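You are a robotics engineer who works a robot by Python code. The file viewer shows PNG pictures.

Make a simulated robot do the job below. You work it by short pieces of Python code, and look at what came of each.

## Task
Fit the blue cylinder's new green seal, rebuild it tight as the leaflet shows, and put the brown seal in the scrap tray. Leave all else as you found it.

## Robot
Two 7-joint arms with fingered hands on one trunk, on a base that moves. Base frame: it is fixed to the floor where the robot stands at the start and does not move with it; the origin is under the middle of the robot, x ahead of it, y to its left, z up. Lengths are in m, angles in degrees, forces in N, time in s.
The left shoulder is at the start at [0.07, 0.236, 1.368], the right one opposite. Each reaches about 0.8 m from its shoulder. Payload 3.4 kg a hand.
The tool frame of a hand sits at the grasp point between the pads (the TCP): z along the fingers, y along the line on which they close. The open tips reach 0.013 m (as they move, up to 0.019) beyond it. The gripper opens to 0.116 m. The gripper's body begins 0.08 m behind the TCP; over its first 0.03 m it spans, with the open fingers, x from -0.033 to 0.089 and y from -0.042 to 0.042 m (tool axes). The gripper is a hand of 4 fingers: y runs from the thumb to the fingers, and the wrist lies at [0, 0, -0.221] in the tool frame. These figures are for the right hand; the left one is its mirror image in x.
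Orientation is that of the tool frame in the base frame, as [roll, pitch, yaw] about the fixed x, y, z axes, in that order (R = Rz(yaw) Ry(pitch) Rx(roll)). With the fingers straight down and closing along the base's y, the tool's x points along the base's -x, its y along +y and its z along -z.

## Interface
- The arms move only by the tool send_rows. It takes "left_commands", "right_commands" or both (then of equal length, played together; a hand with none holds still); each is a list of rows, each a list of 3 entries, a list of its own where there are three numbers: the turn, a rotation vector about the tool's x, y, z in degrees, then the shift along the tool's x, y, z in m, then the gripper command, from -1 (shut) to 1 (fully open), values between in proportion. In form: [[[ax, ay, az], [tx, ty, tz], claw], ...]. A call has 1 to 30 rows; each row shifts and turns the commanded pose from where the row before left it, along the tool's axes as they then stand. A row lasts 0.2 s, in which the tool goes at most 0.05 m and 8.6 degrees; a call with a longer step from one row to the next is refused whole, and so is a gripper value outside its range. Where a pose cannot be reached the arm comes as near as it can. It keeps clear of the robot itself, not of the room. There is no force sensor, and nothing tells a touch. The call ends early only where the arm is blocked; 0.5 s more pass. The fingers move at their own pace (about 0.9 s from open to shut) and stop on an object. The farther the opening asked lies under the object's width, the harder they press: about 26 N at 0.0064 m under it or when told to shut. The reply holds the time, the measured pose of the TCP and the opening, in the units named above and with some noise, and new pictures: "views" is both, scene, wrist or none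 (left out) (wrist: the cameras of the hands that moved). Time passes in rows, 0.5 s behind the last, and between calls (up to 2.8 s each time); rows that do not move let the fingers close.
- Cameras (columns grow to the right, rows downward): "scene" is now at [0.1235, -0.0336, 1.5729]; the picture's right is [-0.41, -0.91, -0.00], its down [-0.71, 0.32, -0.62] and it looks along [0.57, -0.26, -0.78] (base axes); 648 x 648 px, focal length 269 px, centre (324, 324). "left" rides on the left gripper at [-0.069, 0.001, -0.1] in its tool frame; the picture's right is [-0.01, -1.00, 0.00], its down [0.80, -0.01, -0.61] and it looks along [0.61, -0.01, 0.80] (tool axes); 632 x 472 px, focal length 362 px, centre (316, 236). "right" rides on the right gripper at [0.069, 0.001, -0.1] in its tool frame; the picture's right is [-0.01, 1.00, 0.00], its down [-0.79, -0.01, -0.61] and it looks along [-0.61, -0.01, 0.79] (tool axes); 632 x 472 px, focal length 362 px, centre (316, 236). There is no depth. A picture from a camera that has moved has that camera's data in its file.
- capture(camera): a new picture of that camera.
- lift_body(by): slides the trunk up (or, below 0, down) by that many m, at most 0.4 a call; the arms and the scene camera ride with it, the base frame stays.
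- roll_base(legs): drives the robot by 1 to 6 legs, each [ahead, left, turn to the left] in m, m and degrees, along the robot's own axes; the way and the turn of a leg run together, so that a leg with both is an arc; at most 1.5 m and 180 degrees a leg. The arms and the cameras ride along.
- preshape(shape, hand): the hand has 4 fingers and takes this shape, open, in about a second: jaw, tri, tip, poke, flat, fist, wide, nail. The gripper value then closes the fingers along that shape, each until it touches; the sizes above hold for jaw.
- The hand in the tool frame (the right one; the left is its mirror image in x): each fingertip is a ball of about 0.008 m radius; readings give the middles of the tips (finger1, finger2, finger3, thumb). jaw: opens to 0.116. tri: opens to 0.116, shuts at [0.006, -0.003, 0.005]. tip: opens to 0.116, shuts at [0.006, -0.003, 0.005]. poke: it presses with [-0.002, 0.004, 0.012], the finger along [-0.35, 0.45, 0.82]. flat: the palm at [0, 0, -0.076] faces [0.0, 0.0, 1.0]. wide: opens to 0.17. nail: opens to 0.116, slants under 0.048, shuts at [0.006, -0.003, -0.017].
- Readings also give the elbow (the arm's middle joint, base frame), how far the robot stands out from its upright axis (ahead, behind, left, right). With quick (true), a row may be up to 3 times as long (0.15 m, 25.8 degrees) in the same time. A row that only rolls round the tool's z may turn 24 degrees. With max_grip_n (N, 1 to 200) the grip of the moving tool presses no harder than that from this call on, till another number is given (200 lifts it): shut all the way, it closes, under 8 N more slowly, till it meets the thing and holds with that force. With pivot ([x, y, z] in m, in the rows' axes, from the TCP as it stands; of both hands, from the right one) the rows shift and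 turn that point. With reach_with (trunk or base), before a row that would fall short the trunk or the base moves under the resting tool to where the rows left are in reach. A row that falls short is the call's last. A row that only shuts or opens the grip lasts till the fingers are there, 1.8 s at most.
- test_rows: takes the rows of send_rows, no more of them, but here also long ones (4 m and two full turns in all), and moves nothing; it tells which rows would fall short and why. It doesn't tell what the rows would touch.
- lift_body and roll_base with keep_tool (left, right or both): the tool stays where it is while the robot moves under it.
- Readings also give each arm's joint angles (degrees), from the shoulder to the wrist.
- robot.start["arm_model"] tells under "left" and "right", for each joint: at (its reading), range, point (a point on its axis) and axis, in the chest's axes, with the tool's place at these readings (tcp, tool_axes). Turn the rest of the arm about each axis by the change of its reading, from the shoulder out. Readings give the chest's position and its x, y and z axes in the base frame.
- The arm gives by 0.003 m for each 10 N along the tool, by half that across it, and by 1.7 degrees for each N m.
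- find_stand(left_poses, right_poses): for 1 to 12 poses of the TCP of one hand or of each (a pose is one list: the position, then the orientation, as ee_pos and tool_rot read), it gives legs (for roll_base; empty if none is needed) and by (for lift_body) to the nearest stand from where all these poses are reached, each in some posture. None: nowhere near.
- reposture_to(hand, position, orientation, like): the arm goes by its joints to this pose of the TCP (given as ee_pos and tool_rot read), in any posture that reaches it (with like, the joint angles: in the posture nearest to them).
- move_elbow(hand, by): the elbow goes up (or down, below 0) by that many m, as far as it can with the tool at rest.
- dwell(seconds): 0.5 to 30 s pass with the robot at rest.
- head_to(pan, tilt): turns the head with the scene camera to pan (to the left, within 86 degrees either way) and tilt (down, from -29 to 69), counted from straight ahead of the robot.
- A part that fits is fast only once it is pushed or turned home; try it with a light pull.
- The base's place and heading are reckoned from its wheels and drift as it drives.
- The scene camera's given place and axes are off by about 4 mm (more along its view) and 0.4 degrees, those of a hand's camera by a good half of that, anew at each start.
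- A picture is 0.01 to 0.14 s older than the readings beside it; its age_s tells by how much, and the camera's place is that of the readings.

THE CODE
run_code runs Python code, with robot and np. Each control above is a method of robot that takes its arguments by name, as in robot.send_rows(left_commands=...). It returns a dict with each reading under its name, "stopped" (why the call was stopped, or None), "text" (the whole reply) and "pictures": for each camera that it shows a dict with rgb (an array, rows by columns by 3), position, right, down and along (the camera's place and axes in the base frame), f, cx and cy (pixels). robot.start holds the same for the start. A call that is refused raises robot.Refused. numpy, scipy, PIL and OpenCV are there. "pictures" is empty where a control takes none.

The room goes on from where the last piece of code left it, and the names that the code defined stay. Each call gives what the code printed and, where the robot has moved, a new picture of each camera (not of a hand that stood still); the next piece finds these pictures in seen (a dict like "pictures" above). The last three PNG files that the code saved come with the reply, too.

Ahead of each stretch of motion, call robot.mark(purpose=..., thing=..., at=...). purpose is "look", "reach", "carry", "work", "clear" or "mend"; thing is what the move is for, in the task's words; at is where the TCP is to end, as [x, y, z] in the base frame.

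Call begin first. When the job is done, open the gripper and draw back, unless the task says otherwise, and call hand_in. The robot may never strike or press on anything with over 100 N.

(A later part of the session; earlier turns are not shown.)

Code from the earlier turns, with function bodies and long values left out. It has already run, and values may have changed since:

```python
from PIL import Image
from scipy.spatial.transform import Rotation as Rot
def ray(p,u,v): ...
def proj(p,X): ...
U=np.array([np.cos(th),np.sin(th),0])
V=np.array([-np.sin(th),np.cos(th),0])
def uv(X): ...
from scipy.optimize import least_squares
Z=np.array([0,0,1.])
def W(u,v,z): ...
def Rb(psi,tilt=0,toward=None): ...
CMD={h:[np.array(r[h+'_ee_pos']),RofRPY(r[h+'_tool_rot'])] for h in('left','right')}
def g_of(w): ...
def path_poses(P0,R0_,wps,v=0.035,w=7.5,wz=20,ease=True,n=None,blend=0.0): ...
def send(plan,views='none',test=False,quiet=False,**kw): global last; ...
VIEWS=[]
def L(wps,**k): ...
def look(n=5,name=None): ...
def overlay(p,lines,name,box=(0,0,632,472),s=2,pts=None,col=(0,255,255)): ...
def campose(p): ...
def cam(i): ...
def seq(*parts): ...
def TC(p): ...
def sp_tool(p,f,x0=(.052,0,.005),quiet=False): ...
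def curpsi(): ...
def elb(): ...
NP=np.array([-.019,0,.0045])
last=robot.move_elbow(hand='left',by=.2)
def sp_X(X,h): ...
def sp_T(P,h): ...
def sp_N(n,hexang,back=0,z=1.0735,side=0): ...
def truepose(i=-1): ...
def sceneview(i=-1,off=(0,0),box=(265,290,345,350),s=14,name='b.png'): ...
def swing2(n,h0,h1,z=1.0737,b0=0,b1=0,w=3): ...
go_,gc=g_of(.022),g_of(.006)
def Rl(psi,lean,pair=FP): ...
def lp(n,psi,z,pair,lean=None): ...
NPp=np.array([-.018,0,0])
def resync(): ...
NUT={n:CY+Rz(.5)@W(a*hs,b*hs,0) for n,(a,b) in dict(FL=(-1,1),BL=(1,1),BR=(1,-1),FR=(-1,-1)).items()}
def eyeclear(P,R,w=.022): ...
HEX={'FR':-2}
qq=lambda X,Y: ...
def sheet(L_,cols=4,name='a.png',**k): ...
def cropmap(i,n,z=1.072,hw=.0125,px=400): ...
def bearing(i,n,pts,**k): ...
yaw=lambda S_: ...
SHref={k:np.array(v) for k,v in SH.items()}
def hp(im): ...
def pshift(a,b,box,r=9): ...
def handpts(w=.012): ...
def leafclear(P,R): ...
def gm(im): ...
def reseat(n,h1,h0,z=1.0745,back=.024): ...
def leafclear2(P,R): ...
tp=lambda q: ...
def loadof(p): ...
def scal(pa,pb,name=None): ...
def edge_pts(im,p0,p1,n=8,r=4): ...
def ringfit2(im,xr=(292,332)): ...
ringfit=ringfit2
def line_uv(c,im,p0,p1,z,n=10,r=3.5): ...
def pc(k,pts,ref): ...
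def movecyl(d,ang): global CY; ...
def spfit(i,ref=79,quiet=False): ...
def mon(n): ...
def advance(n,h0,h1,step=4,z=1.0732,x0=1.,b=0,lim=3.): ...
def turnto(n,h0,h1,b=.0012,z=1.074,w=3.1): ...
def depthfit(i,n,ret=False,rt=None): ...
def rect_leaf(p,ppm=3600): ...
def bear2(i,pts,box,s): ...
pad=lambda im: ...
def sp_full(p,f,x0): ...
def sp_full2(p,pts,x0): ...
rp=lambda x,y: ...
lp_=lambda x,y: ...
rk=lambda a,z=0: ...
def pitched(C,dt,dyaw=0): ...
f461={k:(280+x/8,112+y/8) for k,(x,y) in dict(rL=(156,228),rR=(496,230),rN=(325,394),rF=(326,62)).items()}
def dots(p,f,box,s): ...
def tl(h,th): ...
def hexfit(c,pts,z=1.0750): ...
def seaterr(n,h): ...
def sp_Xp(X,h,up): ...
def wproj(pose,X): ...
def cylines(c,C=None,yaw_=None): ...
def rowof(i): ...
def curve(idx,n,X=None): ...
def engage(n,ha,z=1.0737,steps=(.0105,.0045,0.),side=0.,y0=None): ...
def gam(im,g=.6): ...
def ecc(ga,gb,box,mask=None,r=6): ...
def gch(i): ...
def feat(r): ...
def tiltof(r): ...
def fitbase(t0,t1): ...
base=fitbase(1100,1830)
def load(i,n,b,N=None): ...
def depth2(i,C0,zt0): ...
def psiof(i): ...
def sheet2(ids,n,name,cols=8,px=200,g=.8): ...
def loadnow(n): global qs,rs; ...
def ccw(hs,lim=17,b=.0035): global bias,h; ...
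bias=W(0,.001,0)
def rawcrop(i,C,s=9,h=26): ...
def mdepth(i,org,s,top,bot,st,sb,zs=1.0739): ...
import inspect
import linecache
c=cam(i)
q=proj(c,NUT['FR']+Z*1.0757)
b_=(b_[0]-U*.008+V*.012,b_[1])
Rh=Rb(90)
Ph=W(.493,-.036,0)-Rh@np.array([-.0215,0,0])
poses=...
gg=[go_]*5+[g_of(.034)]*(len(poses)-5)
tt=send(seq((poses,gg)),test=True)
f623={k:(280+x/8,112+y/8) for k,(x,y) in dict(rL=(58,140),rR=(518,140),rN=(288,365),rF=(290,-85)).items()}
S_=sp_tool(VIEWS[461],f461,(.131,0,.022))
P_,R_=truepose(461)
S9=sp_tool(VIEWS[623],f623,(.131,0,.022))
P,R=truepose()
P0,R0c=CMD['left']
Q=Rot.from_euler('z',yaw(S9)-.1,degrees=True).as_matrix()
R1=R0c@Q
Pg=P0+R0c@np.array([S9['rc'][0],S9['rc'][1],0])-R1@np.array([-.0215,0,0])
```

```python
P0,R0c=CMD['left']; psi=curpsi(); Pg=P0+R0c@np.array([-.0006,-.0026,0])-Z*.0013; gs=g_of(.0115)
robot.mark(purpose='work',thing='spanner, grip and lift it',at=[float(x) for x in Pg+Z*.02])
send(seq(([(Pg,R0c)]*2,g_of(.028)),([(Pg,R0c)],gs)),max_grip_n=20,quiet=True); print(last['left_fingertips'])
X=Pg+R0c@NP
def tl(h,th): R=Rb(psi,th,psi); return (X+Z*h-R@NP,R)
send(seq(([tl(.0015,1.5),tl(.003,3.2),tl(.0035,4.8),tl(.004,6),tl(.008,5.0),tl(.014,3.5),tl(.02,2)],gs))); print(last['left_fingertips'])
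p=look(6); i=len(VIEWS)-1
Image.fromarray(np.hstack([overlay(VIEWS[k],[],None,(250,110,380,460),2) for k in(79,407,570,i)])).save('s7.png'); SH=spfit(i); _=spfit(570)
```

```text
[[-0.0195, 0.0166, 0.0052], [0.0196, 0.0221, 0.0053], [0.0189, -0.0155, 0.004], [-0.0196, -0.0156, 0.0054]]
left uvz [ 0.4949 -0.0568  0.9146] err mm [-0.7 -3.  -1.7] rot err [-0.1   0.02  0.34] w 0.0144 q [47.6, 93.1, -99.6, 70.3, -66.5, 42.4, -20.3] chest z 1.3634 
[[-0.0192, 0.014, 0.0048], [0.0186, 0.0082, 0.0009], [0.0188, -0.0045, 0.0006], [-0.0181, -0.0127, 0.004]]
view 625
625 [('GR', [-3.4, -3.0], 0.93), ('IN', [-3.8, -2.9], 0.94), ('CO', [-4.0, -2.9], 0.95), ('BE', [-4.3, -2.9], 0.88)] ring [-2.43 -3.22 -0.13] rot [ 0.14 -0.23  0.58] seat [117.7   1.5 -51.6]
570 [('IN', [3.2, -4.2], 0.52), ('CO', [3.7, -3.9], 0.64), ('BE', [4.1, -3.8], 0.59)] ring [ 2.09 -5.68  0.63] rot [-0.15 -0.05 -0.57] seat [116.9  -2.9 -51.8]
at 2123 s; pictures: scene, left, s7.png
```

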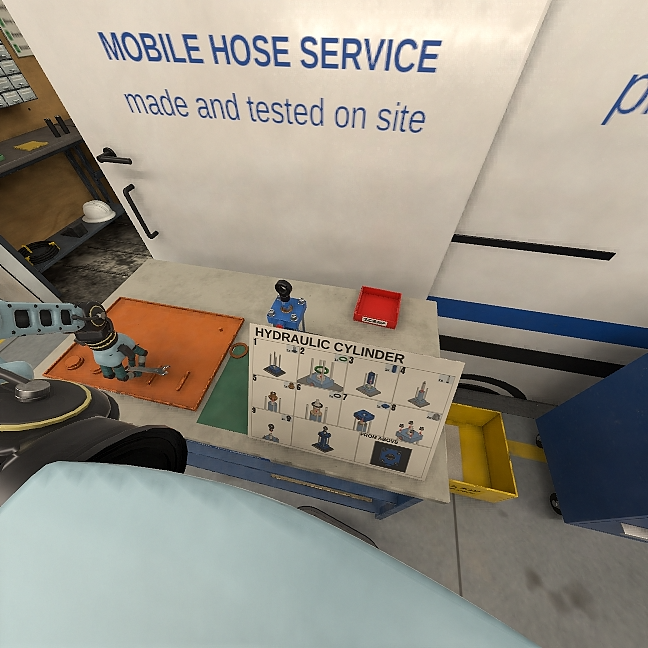

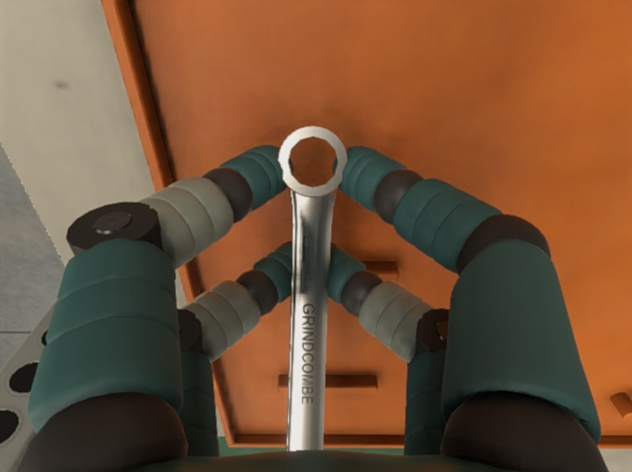

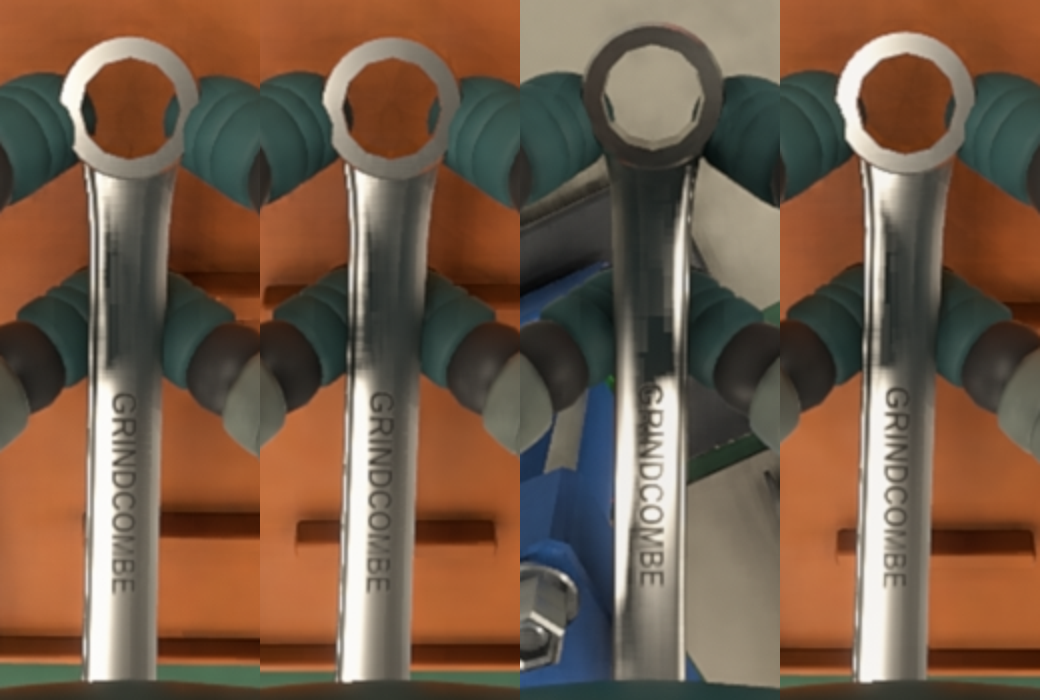

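```python
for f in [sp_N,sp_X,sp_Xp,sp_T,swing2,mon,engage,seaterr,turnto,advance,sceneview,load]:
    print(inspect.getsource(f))
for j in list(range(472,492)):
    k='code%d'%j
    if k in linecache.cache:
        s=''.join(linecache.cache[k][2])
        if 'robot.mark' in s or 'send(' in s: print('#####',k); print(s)
print(base, uv(bias))
```

```text
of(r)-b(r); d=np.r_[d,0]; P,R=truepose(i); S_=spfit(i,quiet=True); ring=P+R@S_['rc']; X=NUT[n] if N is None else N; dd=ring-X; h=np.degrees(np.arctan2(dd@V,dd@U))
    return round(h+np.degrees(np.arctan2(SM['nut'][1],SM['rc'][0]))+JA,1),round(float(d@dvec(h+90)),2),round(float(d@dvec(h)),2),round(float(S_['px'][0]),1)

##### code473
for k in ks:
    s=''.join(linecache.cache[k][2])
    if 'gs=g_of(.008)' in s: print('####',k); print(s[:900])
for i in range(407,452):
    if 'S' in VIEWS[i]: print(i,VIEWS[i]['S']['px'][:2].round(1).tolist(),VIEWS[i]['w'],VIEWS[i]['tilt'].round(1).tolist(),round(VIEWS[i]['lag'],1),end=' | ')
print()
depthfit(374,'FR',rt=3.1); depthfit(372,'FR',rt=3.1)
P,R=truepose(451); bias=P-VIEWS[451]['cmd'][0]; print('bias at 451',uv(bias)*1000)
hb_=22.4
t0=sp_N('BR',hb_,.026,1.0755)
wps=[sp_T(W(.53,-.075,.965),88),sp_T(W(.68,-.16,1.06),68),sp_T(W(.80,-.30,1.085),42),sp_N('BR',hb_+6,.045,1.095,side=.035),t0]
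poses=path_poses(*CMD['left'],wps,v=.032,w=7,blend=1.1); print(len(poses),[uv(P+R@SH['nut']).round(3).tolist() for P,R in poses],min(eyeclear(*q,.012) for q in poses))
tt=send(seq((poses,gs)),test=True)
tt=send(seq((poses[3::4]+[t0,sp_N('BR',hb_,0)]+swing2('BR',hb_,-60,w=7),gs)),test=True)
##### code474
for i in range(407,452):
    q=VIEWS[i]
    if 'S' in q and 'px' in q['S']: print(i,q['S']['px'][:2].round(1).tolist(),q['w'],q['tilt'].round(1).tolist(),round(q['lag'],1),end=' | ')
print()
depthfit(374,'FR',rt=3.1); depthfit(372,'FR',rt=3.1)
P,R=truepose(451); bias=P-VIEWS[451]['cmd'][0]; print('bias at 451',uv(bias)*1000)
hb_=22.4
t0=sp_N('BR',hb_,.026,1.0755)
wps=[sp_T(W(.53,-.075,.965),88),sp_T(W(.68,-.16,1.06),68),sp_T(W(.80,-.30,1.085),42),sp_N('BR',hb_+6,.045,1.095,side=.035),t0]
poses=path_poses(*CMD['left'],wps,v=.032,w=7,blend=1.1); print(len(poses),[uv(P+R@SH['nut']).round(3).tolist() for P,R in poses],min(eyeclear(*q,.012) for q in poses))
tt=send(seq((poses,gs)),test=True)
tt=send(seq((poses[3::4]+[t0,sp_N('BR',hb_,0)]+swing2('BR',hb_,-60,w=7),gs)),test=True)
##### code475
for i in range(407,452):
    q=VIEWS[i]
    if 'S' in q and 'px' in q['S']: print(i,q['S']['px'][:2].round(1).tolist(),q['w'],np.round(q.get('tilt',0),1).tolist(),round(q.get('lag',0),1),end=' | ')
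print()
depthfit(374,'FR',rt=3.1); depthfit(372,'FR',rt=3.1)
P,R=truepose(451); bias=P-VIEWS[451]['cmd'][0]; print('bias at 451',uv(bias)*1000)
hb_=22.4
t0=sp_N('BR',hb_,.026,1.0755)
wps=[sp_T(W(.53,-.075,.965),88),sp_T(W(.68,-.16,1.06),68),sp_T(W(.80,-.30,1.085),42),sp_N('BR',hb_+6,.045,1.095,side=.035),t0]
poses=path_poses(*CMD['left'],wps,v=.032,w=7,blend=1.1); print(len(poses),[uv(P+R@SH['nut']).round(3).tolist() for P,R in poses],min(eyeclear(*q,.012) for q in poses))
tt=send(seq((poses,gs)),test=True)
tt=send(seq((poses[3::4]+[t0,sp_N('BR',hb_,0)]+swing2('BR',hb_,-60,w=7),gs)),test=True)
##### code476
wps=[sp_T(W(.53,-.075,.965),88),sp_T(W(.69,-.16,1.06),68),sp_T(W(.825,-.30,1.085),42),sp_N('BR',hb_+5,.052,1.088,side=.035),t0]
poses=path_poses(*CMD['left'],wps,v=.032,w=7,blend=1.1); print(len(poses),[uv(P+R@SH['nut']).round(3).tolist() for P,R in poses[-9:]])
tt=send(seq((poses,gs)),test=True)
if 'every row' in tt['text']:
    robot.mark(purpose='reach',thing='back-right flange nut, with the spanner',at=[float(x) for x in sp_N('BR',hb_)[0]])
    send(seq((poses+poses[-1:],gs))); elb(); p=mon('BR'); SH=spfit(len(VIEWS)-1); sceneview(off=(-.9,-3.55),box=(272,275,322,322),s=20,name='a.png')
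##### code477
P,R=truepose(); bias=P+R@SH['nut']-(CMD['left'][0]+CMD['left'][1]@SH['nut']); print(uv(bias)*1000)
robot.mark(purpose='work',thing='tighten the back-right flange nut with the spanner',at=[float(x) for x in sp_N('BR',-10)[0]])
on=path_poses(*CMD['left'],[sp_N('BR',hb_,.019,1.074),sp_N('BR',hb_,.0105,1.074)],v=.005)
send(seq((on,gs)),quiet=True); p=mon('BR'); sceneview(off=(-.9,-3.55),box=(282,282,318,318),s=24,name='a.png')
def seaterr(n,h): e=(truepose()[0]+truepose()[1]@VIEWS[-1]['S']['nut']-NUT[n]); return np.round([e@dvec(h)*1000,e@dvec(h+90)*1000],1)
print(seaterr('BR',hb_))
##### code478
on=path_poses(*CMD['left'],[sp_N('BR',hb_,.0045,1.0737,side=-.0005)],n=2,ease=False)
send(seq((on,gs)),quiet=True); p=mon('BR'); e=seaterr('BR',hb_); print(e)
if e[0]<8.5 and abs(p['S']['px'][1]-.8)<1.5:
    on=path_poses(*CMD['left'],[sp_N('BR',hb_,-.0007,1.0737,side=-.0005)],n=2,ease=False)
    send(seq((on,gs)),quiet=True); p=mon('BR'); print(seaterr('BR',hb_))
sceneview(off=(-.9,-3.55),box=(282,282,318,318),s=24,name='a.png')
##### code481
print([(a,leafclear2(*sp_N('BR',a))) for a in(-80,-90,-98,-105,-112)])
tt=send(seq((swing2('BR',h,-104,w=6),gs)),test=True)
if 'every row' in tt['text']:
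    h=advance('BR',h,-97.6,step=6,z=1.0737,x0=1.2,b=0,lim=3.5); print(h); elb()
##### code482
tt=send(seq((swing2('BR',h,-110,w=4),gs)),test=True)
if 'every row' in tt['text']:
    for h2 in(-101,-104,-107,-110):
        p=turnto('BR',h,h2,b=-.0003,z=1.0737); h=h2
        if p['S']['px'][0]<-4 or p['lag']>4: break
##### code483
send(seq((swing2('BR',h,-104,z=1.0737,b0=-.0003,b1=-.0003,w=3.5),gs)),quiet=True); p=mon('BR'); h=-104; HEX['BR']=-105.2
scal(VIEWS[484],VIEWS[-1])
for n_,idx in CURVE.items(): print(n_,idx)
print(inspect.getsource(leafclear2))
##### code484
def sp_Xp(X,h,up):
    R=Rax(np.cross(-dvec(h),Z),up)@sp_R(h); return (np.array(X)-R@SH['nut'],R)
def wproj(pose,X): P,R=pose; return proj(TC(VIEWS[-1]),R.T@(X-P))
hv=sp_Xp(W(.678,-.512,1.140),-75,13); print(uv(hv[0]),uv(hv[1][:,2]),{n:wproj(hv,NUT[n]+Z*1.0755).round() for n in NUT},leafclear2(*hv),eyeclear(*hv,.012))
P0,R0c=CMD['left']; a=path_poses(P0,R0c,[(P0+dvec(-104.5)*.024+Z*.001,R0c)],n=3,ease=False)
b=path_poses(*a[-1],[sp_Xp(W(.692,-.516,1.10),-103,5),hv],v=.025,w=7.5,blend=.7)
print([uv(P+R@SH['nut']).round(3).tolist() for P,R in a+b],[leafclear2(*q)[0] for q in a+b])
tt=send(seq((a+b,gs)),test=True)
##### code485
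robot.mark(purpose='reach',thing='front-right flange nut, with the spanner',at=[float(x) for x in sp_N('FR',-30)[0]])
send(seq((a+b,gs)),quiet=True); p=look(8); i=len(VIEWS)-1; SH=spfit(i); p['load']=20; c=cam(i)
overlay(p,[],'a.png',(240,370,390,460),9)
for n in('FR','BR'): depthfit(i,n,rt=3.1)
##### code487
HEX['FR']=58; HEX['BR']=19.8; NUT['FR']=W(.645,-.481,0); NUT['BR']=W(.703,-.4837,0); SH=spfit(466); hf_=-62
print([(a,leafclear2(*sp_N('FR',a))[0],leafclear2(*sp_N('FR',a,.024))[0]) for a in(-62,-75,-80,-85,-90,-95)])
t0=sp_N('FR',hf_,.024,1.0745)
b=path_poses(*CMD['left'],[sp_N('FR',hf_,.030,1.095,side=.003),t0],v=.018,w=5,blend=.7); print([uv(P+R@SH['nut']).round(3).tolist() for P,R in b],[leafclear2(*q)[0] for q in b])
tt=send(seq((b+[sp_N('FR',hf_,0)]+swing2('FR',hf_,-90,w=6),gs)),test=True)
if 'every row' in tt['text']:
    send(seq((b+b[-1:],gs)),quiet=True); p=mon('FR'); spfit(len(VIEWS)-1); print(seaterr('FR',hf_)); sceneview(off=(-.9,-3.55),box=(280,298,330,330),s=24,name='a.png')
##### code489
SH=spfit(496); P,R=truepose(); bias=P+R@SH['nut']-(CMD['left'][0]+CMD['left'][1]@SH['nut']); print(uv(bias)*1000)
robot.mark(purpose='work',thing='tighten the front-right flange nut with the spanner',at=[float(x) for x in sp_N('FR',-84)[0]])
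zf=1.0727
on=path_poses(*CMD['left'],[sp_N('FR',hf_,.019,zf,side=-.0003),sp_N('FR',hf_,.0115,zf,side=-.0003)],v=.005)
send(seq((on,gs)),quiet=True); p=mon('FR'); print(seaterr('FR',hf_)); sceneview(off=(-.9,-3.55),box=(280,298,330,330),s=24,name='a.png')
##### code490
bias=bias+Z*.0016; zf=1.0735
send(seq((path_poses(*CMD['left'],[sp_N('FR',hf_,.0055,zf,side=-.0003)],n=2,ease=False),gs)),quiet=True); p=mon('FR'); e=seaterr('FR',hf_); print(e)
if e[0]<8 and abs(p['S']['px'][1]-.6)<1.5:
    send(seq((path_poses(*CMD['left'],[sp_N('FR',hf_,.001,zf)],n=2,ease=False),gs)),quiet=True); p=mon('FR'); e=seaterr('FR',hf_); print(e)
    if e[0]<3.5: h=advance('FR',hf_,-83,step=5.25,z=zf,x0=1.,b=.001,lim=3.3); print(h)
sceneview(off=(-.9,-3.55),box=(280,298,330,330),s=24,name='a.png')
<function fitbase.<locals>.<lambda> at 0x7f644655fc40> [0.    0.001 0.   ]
at 2123 s; pictures: none, as the robot has not moved
```

```python
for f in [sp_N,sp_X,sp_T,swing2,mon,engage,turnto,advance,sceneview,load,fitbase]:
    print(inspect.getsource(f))
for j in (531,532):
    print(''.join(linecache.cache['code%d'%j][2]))
for i in (496,497,498,555,556,565,566):
    P,R=truepose(i); s_=spfit(i,quiet=True); v=VIEWS[i]; print(i,(uv(P+R@s_['nut']-(v['cmd'][0]+v['cmd'][1]@s_['nut']))*1000).round(1),uv(P+R@s_['nut']).round(4))
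```

```text
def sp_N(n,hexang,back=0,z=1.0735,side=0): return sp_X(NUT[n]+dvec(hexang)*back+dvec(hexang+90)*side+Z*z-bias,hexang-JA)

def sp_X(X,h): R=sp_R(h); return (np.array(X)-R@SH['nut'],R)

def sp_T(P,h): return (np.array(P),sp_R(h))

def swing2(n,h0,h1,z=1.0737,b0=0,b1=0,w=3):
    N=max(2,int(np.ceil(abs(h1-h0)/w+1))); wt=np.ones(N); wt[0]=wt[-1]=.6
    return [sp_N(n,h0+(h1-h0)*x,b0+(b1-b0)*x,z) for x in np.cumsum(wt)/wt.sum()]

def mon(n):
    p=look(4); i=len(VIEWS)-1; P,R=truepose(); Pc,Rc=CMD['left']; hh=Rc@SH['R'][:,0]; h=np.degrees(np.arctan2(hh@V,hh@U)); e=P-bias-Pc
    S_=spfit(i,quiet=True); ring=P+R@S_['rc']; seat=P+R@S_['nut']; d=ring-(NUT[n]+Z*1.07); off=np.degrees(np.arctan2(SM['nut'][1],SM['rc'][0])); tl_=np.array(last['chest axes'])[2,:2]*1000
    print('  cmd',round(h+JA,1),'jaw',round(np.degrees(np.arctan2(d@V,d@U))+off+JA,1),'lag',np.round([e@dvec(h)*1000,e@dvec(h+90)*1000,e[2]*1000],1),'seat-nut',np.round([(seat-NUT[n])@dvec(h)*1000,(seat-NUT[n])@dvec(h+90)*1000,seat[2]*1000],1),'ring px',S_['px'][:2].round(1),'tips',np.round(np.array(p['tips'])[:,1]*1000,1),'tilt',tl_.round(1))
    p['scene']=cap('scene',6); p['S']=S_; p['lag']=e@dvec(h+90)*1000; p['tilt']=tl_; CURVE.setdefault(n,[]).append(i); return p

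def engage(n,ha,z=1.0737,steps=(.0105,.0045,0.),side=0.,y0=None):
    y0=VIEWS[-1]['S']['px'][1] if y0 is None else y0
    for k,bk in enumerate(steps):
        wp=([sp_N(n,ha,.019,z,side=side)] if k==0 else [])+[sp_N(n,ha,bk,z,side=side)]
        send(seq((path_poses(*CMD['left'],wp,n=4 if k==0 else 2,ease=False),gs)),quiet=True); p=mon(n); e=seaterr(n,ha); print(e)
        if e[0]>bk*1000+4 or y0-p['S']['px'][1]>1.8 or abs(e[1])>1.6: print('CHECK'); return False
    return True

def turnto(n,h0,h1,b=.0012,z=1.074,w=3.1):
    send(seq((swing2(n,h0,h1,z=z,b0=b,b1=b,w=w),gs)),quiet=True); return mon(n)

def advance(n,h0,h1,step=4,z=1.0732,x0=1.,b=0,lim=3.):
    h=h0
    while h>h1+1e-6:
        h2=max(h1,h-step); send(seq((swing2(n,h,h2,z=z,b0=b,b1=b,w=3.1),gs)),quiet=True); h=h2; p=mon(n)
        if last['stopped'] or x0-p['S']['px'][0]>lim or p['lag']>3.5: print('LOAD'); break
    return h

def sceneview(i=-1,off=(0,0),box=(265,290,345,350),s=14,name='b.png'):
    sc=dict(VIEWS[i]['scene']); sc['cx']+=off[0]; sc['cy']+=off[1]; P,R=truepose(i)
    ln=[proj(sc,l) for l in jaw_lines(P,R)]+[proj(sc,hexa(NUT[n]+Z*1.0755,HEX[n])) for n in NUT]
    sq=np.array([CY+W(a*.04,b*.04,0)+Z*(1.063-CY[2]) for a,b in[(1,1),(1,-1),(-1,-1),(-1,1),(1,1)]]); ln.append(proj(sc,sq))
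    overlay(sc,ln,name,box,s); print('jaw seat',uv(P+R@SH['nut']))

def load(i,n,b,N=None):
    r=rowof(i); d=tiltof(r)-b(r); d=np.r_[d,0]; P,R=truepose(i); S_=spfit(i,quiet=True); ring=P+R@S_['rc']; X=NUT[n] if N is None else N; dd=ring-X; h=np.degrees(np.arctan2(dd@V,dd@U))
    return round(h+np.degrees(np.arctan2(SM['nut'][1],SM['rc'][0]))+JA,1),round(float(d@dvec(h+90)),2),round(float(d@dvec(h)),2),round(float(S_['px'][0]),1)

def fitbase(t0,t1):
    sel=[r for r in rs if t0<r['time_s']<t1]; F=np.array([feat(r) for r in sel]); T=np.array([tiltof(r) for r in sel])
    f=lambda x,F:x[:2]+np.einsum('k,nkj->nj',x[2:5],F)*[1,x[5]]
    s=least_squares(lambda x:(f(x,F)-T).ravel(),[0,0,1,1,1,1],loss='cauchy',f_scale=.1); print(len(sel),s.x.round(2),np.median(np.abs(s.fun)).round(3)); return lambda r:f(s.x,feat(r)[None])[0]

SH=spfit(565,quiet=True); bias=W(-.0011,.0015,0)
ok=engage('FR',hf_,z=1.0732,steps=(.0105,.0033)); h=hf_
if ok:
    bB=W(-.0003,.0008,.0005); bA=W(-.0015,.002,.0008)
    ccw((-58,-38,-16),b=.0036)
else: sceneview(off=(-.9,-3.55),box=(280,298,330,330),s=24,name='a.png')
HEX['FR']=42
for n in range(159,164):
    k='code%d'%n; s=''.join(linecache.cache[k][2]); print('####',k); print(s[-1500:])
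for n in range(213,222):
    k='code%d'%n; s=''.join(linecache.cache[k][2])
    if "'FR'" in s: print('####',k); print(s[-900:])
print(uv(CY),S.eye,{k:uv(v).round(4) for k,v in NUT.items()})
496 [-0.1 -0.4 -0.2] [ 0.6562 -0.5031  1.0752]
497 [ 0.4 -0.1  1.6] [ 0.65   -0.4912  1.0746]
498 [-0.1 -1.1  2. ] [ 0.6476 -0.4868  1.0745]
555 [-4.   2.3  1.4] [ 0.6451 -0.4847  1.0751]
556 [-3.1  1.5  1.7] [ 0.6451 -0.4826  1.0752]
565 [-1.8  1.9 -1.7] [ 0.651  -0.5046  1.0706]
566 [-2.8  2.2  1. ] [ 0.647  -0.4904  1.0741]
at 2123 s; pictures: none, as the robot has not moved
```

```python
SH=spfit(625,quiet=True); bias=W(0,0,0); hf_=-43
for X_,h_ in [(W(.678,-.512,1.14),-75),(W(.676,-.508,1.135),-60),(W(.668,-.508,1.135),-57),(W(.668,-.512,1.13),-60)]:
    hv=sp_Xp(X_,h_,13); print(uv(hv[0]),{n:wproj(hv,NUT[n]+Z*1.0755).round() for n in NUT},leafclear2(*hv),eyeclear(*hv,.012))
hv=sp_Xp(W(.674,-.510,1.135),-60,13)
wps=[sp_T(W(.53,-.075,.965),88),sp_T(W(.69,-.16,1.06),68),sp_T(W(.825,-.30,1.10),42),sp_X(W(.729,-.445,1.112),13),sp_Xp(W(.717,-.497,1.122),-20,5),hv]
poses=path_poses(*CMD['left'],wps,v=.036,w=7.8,blend=1.0); print(len(poses),[uv(P+R@SH['nut']).round(3).tolist() for P,R in poses],[eyeclear(*q,.012) for q in poses][-12:])
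tt=send(seq((poses[:30],gs)),test=True)
```

```text
[ 0.7126 -0.6299  1.1025] {'FL': array([316., 474.]), 'BL': array([234., 459.]), 'BR': array([257., 410.]), 'FR': array([346., 429.])} (105, [0.019, -0.04, -0.041, 0.011]) 124.3
[ 0.74   -0.613   1.0975] {'FL': array([281., 477.]), 'BL': array([203., 449.]), 'BR': array([247., 403.]), 'FR': array([330., 437.])} (130, [0.019, -0.04, -0.041, 0.011]) 113.6
[ 0.7374 -0.6095  1.0975] {'FL': array([265., 472.]), 'BL': array([186., 442.]), 'BR': array([234., 396.]), 'FR': array([316., 433.])} (127, [0.019, -0.04, -0.041, 0.011]) 107.9
[ 0.732  -0.617   1.0925] {'FL': array([267., 484.]), 'BL': array([186., 457.]), 'BR': array([230., 411.]), 'FR': array([315., 444.])} (121, [0.019, -0.04, -0.041, 0.011]) 111.2
29 [[0.5, -0.18, 0.966], [0.513, -0.191, 0.97], [0.531, -0.204, 0.973], [0.547, -0.217, 0.989], [0.567, -0.23, 1.006], [0.587, -0.244, 1.022], [0.606, -0.257, 1.038], [0.626, -0.269, 1.054], [0.645, -0.284, 1.067], [0.66, -0.302, 1.077], [0.675, -0.322, 1.084], [0.69, -0.341, 1.091], [0.705, -0.359, 1.098], [0.72, -0.377, 1.104], [0.728, -0.395, 1.108], [0.727, -0.41, 1.11], [0.727, -0.425, 1.111], [0.727, -0.439, 1.112], [0.724, -0.451, 1.113], [0.72, -0.463, 1.115], [0.717, -0.474, 1.118], [0.716, -0.486, 1.12], [0.712, -0.494, 1.122], [0.704, -0.497, 1.125], [0.695, -0.497, 1.127], [0.687, -0.499, 1.13], [0.68, -0.503, 1.132], [0.676, -0.507, 1.134], [0.674, -0.51, 1.135]] [112.7, 110.2, 108.2, 108.8, 112.3, 113.8, 111.1, 106.8, 105.3, 107.0, 111.1, 114.3]
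every row is in reach
left fingertips at the last pose, as now bent (base frame): [[0.606, -0.774, 1.097], [0.587, -0.74, 1.095], [0.575, -0.744, 1.095], [0.58, -0.783, 1.097]]
at 2123 s; pictures: scene
```

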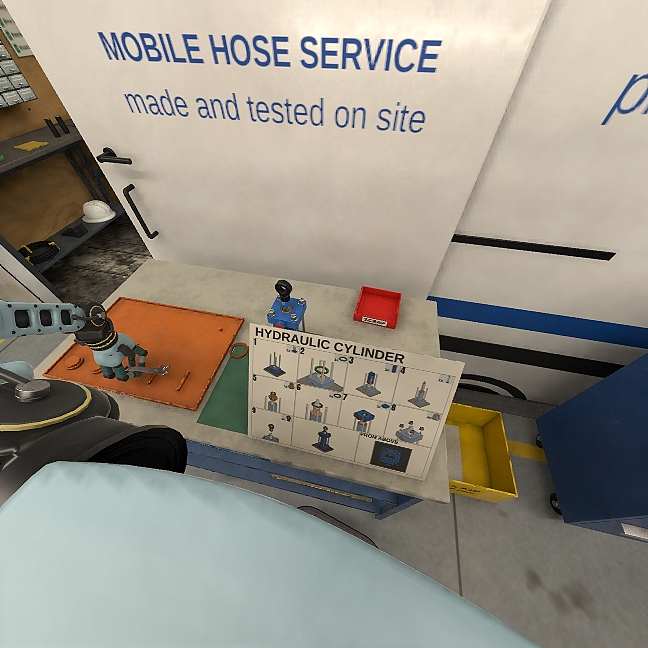

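```python
hv=sp_Xp(W(.682,-.511,1.138),-64,13); print({n:wproj(hv,NUT[n]+Z*1.0755).round() for n in NUT})
wps=[sp_T(W(.53,-.075,.965),88),sp_T(W(.69,-.16,1.06),68),sp_T(W(.825,-.30,1.10),42),sp_X(W(.730,-.445,1.112),13),sp_Xp(W(.722,-.505,1.122),-22,5),hv]
poses=path_poses(*CMD['left'],wps,v=.036,w=7.9,blend=1.0); print(len(poses),[uv(P+R@SH['nut']).round(3).tolist() for P,R in poses][-12:])
tt=send(seq((poses,gs)),test=True)
if 'every row' in tt['text']:
    robot.mark(purpose='reach',thing='front-right flange nut, with the spanner',at=[float(x) for x in sp_N('FR',-43)[0]])
    send(seq((poses,gs))); elb(); p=look(10); i=len(VIEWS)-1; p['load']=20; c=cam(i); print(ringfit(p['rgb'])); _=spfit(i)
    overlay(p,[],'s8.png',(225,370,385,460),8)
    for n in('FR','BR'): depthfit(i,n,rt=3.1)
```

```text
{'FL': array([296., 477.]), 'BL': array([218., 453.]), 'BR': array([257., 407.]), 'FR': array([340., 436.])}
29 [[0.727, -0.442, 1.112], [0.725, -0.456, 1.114], [0.721, -0.468, 1.116], [0.719, -0.481, 1.118], [0.72, -0.494, 1.12], [0.716, -0.501, 1.123], [0.709, -0.503, 1.126], [0.7, -0.502, 1.128], [0.693, -0.503, 1.131], [0.687, -0.505, 1.134], [0.684, -0.509, 1.137], [0.682, -0.511, 1.138]]
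every row is in reach
left fingertips at the last pose, as now bent (base frame): [[0.604, -0.78, 1.1], [0.587, -0.746, 1.098], [0.576, -0.749, 1.099], [0.577, -0.788, 1.1]]
left uvz [ 0.7371 -0.6195  1.1003] err mm [-1.4  0.7 -0.2] rot err [-0.14  0.34  0.49] w 0.0138 q [78.3, 28.7, -77.5, 66.0, -100.3, 85.3, -103.0] chest z 1.3645 
elbow [ 0.498 -0.387  1.318] wrist [ 0.726 -0.596  1.32 ] forearm-leaflet 0.172
view 626
[315.7655 162.0348  25.8478]
626 [] ring [ 1.07 -2.57  0.55] rot [ 0. -0.  0.] seat [117.7  -1.  -52.2]
626 FR ang 59 centre [ 0.6447 -0.4811] bearing 16.4 r 6.19 depth 1.35 tip r 3.1 side 0.14 score 0.39
626 BR ang 56 centre [ 0.7022 -0.484 ] bearing 23.5 r 6.34 depth 1.46 tip r 3.1 side -0.15 score 0.39
at 2130 s; pictures: scene, left, s8.png
```

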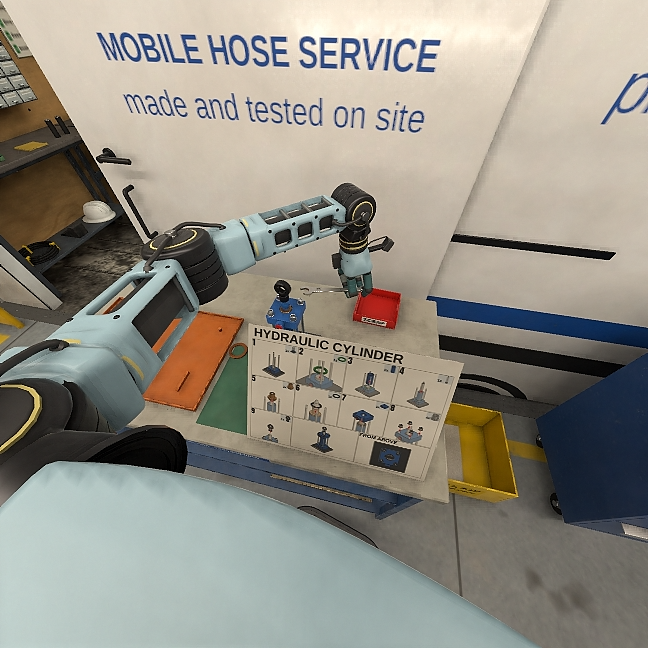

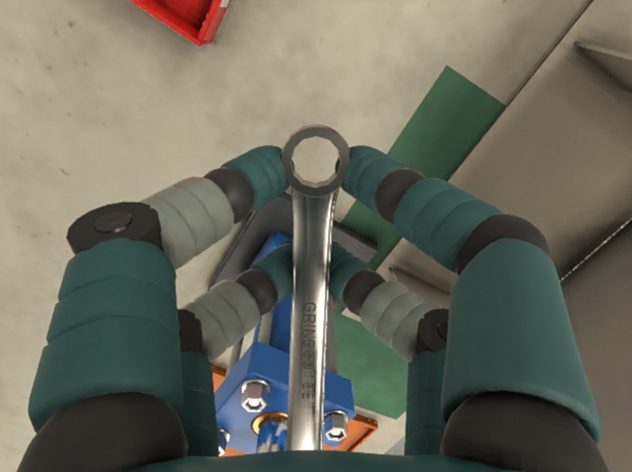

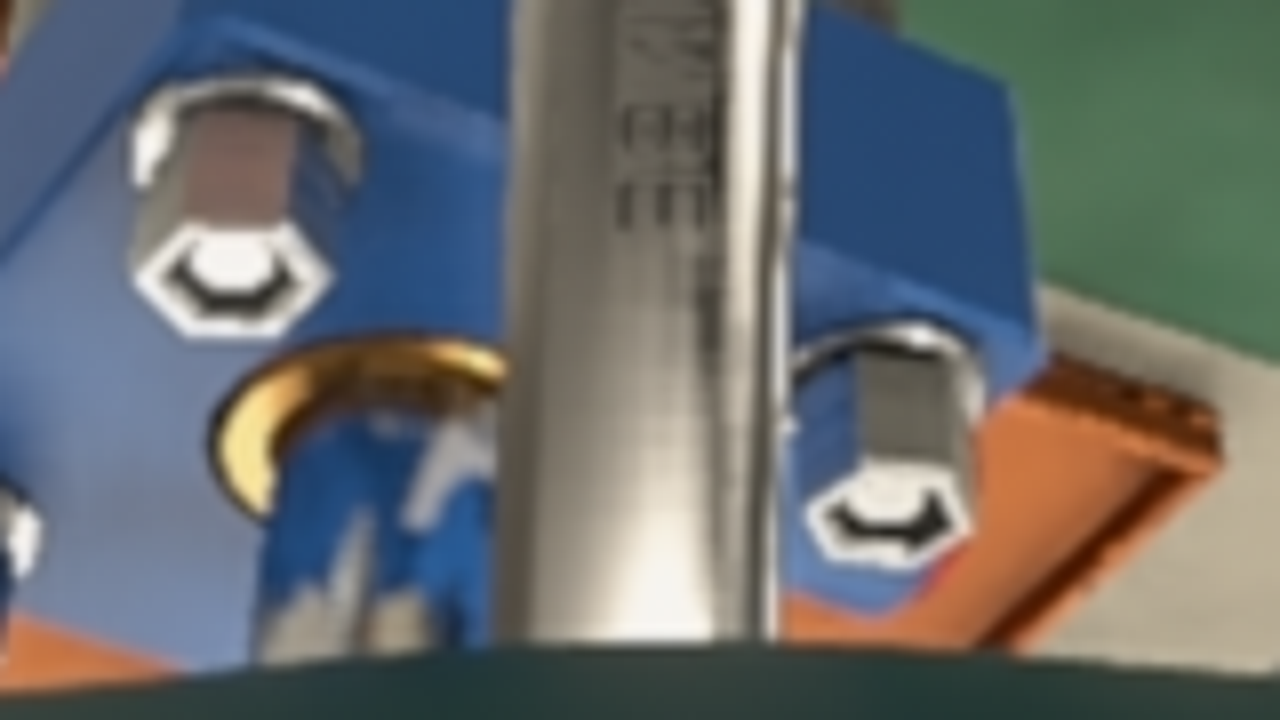

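```python
cv=lambda L_:[(225+x/8,370+y/8) for x,y in L_]
hexfit(c,cv([(183,222),(296,222),(337,275),(277,337),(183,337),(130,277)])); hexfit(c,cv([(862,459),(950,467),(975,522),(912,572),(832,562),(805,508)]))
for k in (495,494,493):
    try: depthfit(k,'BR',rt=3.1); depthfit(k,'FR',rt=3.1)
    except Exception as e: print(k,e)
# spanner in the hand: shift by the ring's movement since the pick-up
S625=spfit(625,quiet=True); S626=spfit(626,quiet=True); print(S625['nut'],S626['nut'],spfit(496)['nut'])
a,b=hp(VIEWS[625]['rgb']),hp(VIEWS[626]['rgb'])
Image.fromarray(np.hstack([overlay(VIEWS[k],[],None,(285,290,340,420),5) for k in(79,625,626,496)])).save('s9.png')
```

```text
centre [ 0.702 -0.484] corner bearing 25.0 r 7.7 rms 0.46
centre [ 0.6444 -0.481 ] corner bearing 19.7 r 7.5 rms 0.53
495 BR ang 57 centre [ 0.7027 -0.4831] bearing 19.4 r 6.3 depth 1.54 tip r 3.1 side -0.09 score 0.38
495 FR ang 59 centre [ 0.6448 -0.4806] bearing 57.9 r 6.26 depth 1.24 tip r 3.1 side -0.1 score 0.35
494 BR ang 56 centre [ 0.697  -0.4877] bearing 0.0 r 6.7 depth 0.5 tip r 3.1 side 0.0 score 0.0
494 FR ang 54 centre [ 0.6491 -0.4846] bearing 20.9 r 6.6 depth 4.62 tip r 3.1 side -0.25 score 0.16
493 BR ang 56 centre [ 0.697  -0.4877] bearing 0.0 r 6.7 depth 0.5 tip r 3.1 side 0.0 score 0.0
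493 FR ang 54 centre [ 0.6533 -0.4821] bearing 37.4 r 7.36 depth 5.13 tip r 3.1 side 0.12 score 0.16
496 [('GR', [2.8, -0.9], 0.49), ('IN', [2.9, -1.1], 0.51), ('CO', [3.1, -1.3], 0.54)] ring [ 0.65  0.73 -0.14] rot [ 0.06 -0.76 -0.83] seat [119.2  -3.  -50.6]
[ 0.1177  0.0015 -0.0516] [ 0.1177 -0.001  -0.0522] [ 0.1192 -0.003  -0.0506]
at 2130 s; pictures: s9.png
```

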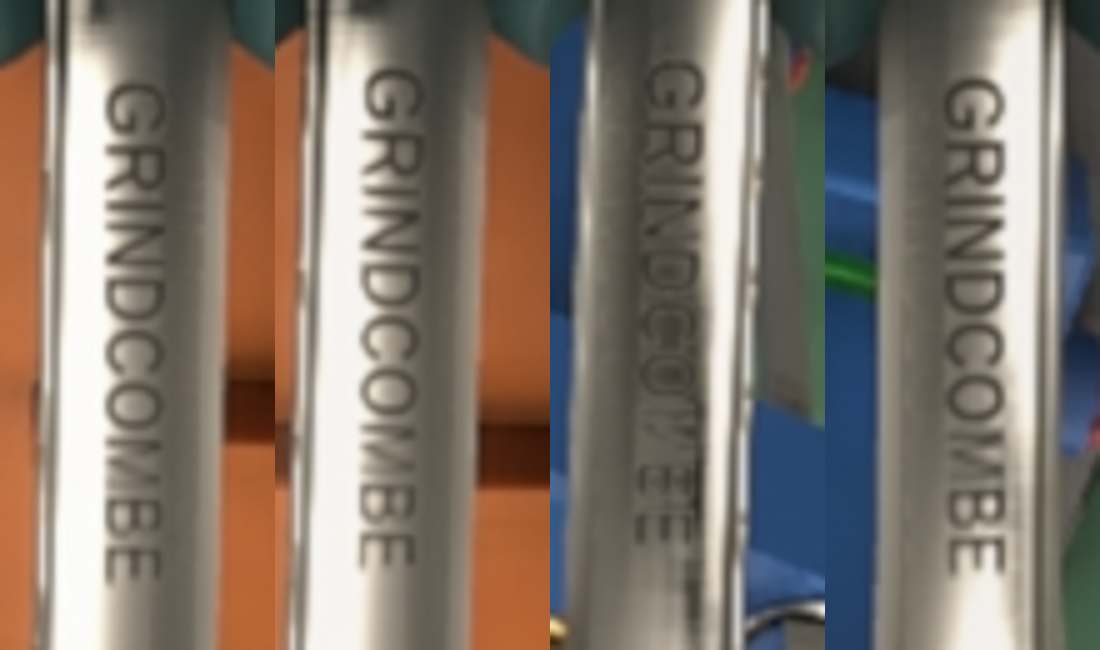

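```python
def spman(i,sh):
    ra,rb=np.array([314.7,164.6,25.3]),ringfit(VIEWS[i]['rgb']); obs=[(np.array(k,float),np.array(d,float)) for k,d in sh]
    tc=TC(VIEWS[i]); n_=SHref['R'][:,2]
    def onpl(px,X0): o,d=ray(tc,*px); return o+d*((X0-o)@n_)/(d@n_)
    Xs_=[onpl(px,SHref['O']) for px,_ in obs]+[onpl(ra[:2],SHref['rc'])]; ds=[o[1] for o in obs]+[rb[:2]-ra[:2]]
    T=lambda x,X:Rot.from_rotvec(x[3:]).apply(X-SHref['rc'])+SHref['rc']+x[:3]; ax=SHref['R'][:,0]
    res=lambda x:np.concatenate([(proj(tc,T(x,X))-proj(tc,X)-d)/.3 for X,d in zip(Xs_,ds)]+[[x[:3]@ax/.005,x[:3]@n_/.0005,x[3]/np.radians(1),x[4]/np.radians(3),x[5]/np.radians(3)]])
    s=least_squares(res,np.zeros(6),x_scale=1e-3,loss='soft_l1'); o={k:(Rot.from_rotvec(s.x[3:]).as_matrix()@v if k=='R' else T(s.x,v)) for k,v in SHref.items()}; o['px']=rb-ra
    print(i,'rot',np.degrees(s.x[3:]).round(2),'seat',(o['nut']*1000).round(1)); return o
SH=spman(626,[((312,312),(-2,-4.6)),((312,402),(-3.6,-7.4))])
NUT['FR']=W(.6449,-.4811,0); HEX['FR']=17; hf_=-43; bias=W(-.001,.0005,0)
t0=sp_N('FR',hf_,.024,1.0755)
b=path_poses(*CMD['left'],[sp_N('FR',hf_,.032,1.098,side=-.002),t0],v=.018,w=5,blend=.7); print([uv(P+R@SH['nut']).round(3).tolist() for P,R in b],[leafclear2(*q)[0] for q in b])
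tt=send(seq((b+[sp_N('FR',hf_,0)]+swing2('FR',hf_,-85,w=6),gs)),test=True)
if 'every row' in tt['text']:
    send(seq((b+b[-1:],gs)),quiet=True); p=mon('FR'); i=len(VIEWS)-1; spfit(i); print(seaterr('FR',hf_)); sceneview(off=(-.9,-3.55),box=(280,298,330,330),s=20,name='t1.png')
    Image.fromarray(np.hstack([overlay(VIEWS[k],[],None,(285,290,340,420),5) for k in(79,625,i,496)])).save('t2.png')
```

```text
626 rot [-0.02 -1.81  1.16] seat [119.1   1.9 -47.7]
[[0.68, -0.509, 1.129], [0.676, -0.507, 1.119], [0.671, -0.506, 1.107], [0.667, -0.504, 1.093], [0.665, -0.5, 1.082], [0.663, -0.498, 1.076]] [128, 126, 125, 121, 118, 115]
every row is in reach
left fingertips at the last pose, as now bent (base frame): [[0.485, -0.754, 1.069], [0.492, -0.717, 1.06], [0.479, -0.712, 1.06], [0.459, -0.744, 1.069]]
view 627
  cmd -43.0 jaw -40.8 lag [1.5 0.  2.2] seat-nut [  24.6    6.5 1077.8] ring px [ 1.2 -2.5] tips [ 14.5   8.2  -5.  -14. ] tilt [ 3.  -1.4]
627 [('CO', [-3.4, -6.0], 0.64), ('BE', [-4.1, -6.9], 0.66)] ring [ 1.17 -2.51  0.59] rot [ 0.04 -1.72  1.33] seat [119.1   2.3 -47.9]
[25.4 -0.1]
jaw seat [ 0.6631 -0.4988  1.0776]
at 2132 s; pictures: scene, left, t1.png, t2.png
```

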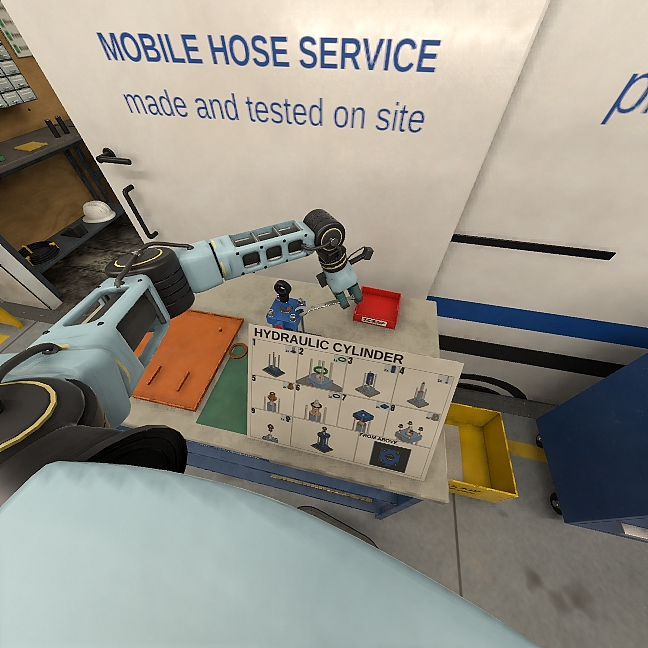

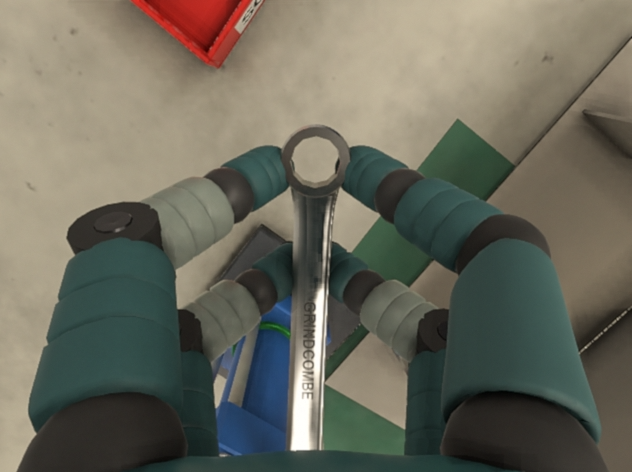

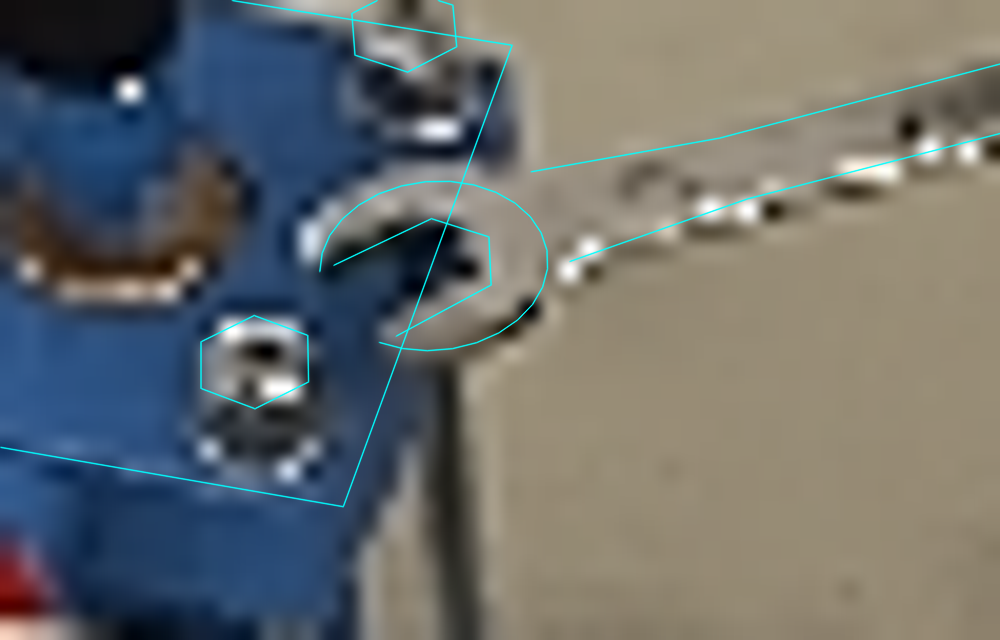

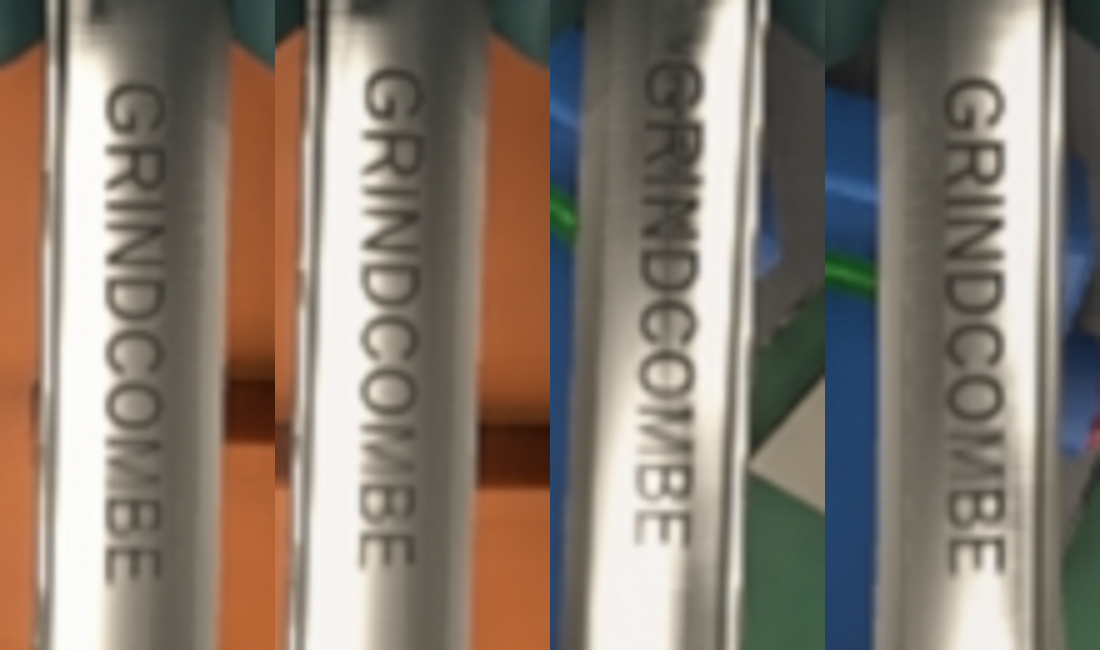

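```python
SH=spfit(627,quiet=True); P,R=truepose(); bias=P+R@SH['nut']-(CMD['left'][0]+CMD['left'][1]@SH['nut']); print(uv(bias)*1000)
robot.mark(purpose='work',thing='tighten the front-right flange nut with the spanner',at=[float(x) for x in sp_N('FR',-80)[0]])
ok=engage('FR',hf_,z=1.0733,steps=(.0105,.0045,.0012)); h=hf_; print(ok); loadnow('FR')
sceneview(off=(-.9,-3.55),box=(280,298,330,330),s=20,name='t3.png')
```

```text
[-0.3829 -0.8372  2.1158]
view 628
  cmd -43.0 jaw -41.3 lag [-0.4  1.5 -0.8] seat-nut [   9.9    2.6 1073.2] ring px [ 2.  -3.1] tips [ 14.5   8.2  -5.  -14. ] tilt [ 2.9 -1.3]
[10.3 -0.1]
view 629
  cmd -43.0 jaw -42.2 lag [-1.8  0.3 -0.2] seat-nut [   2.8    0.2 1072.6] ring px [ 2.1 -3.2] tips [ 14.5   9.6  -5.3 -13.9] tilt [ 2.9 -1.2]
[ 2.7 -0.5]
view 630
  cmd -43.0 jaw -42.1 lag [ 0.3  1.3 -0.5] seat-nut [   1.9    0.6 1072.5] ring px [ 1.8 -4. ] tips [ 14.5   7.4  -5.4 -13.9] tilt [ 3.1 -1.8]
[2.  0.1]
True
   load (-42.1, 0.06, 0.59, 1.8)
jaw seat [ 0.647  -0.4815  1.0729]
at 2135 s; pictures: scene, left, t3.png
```

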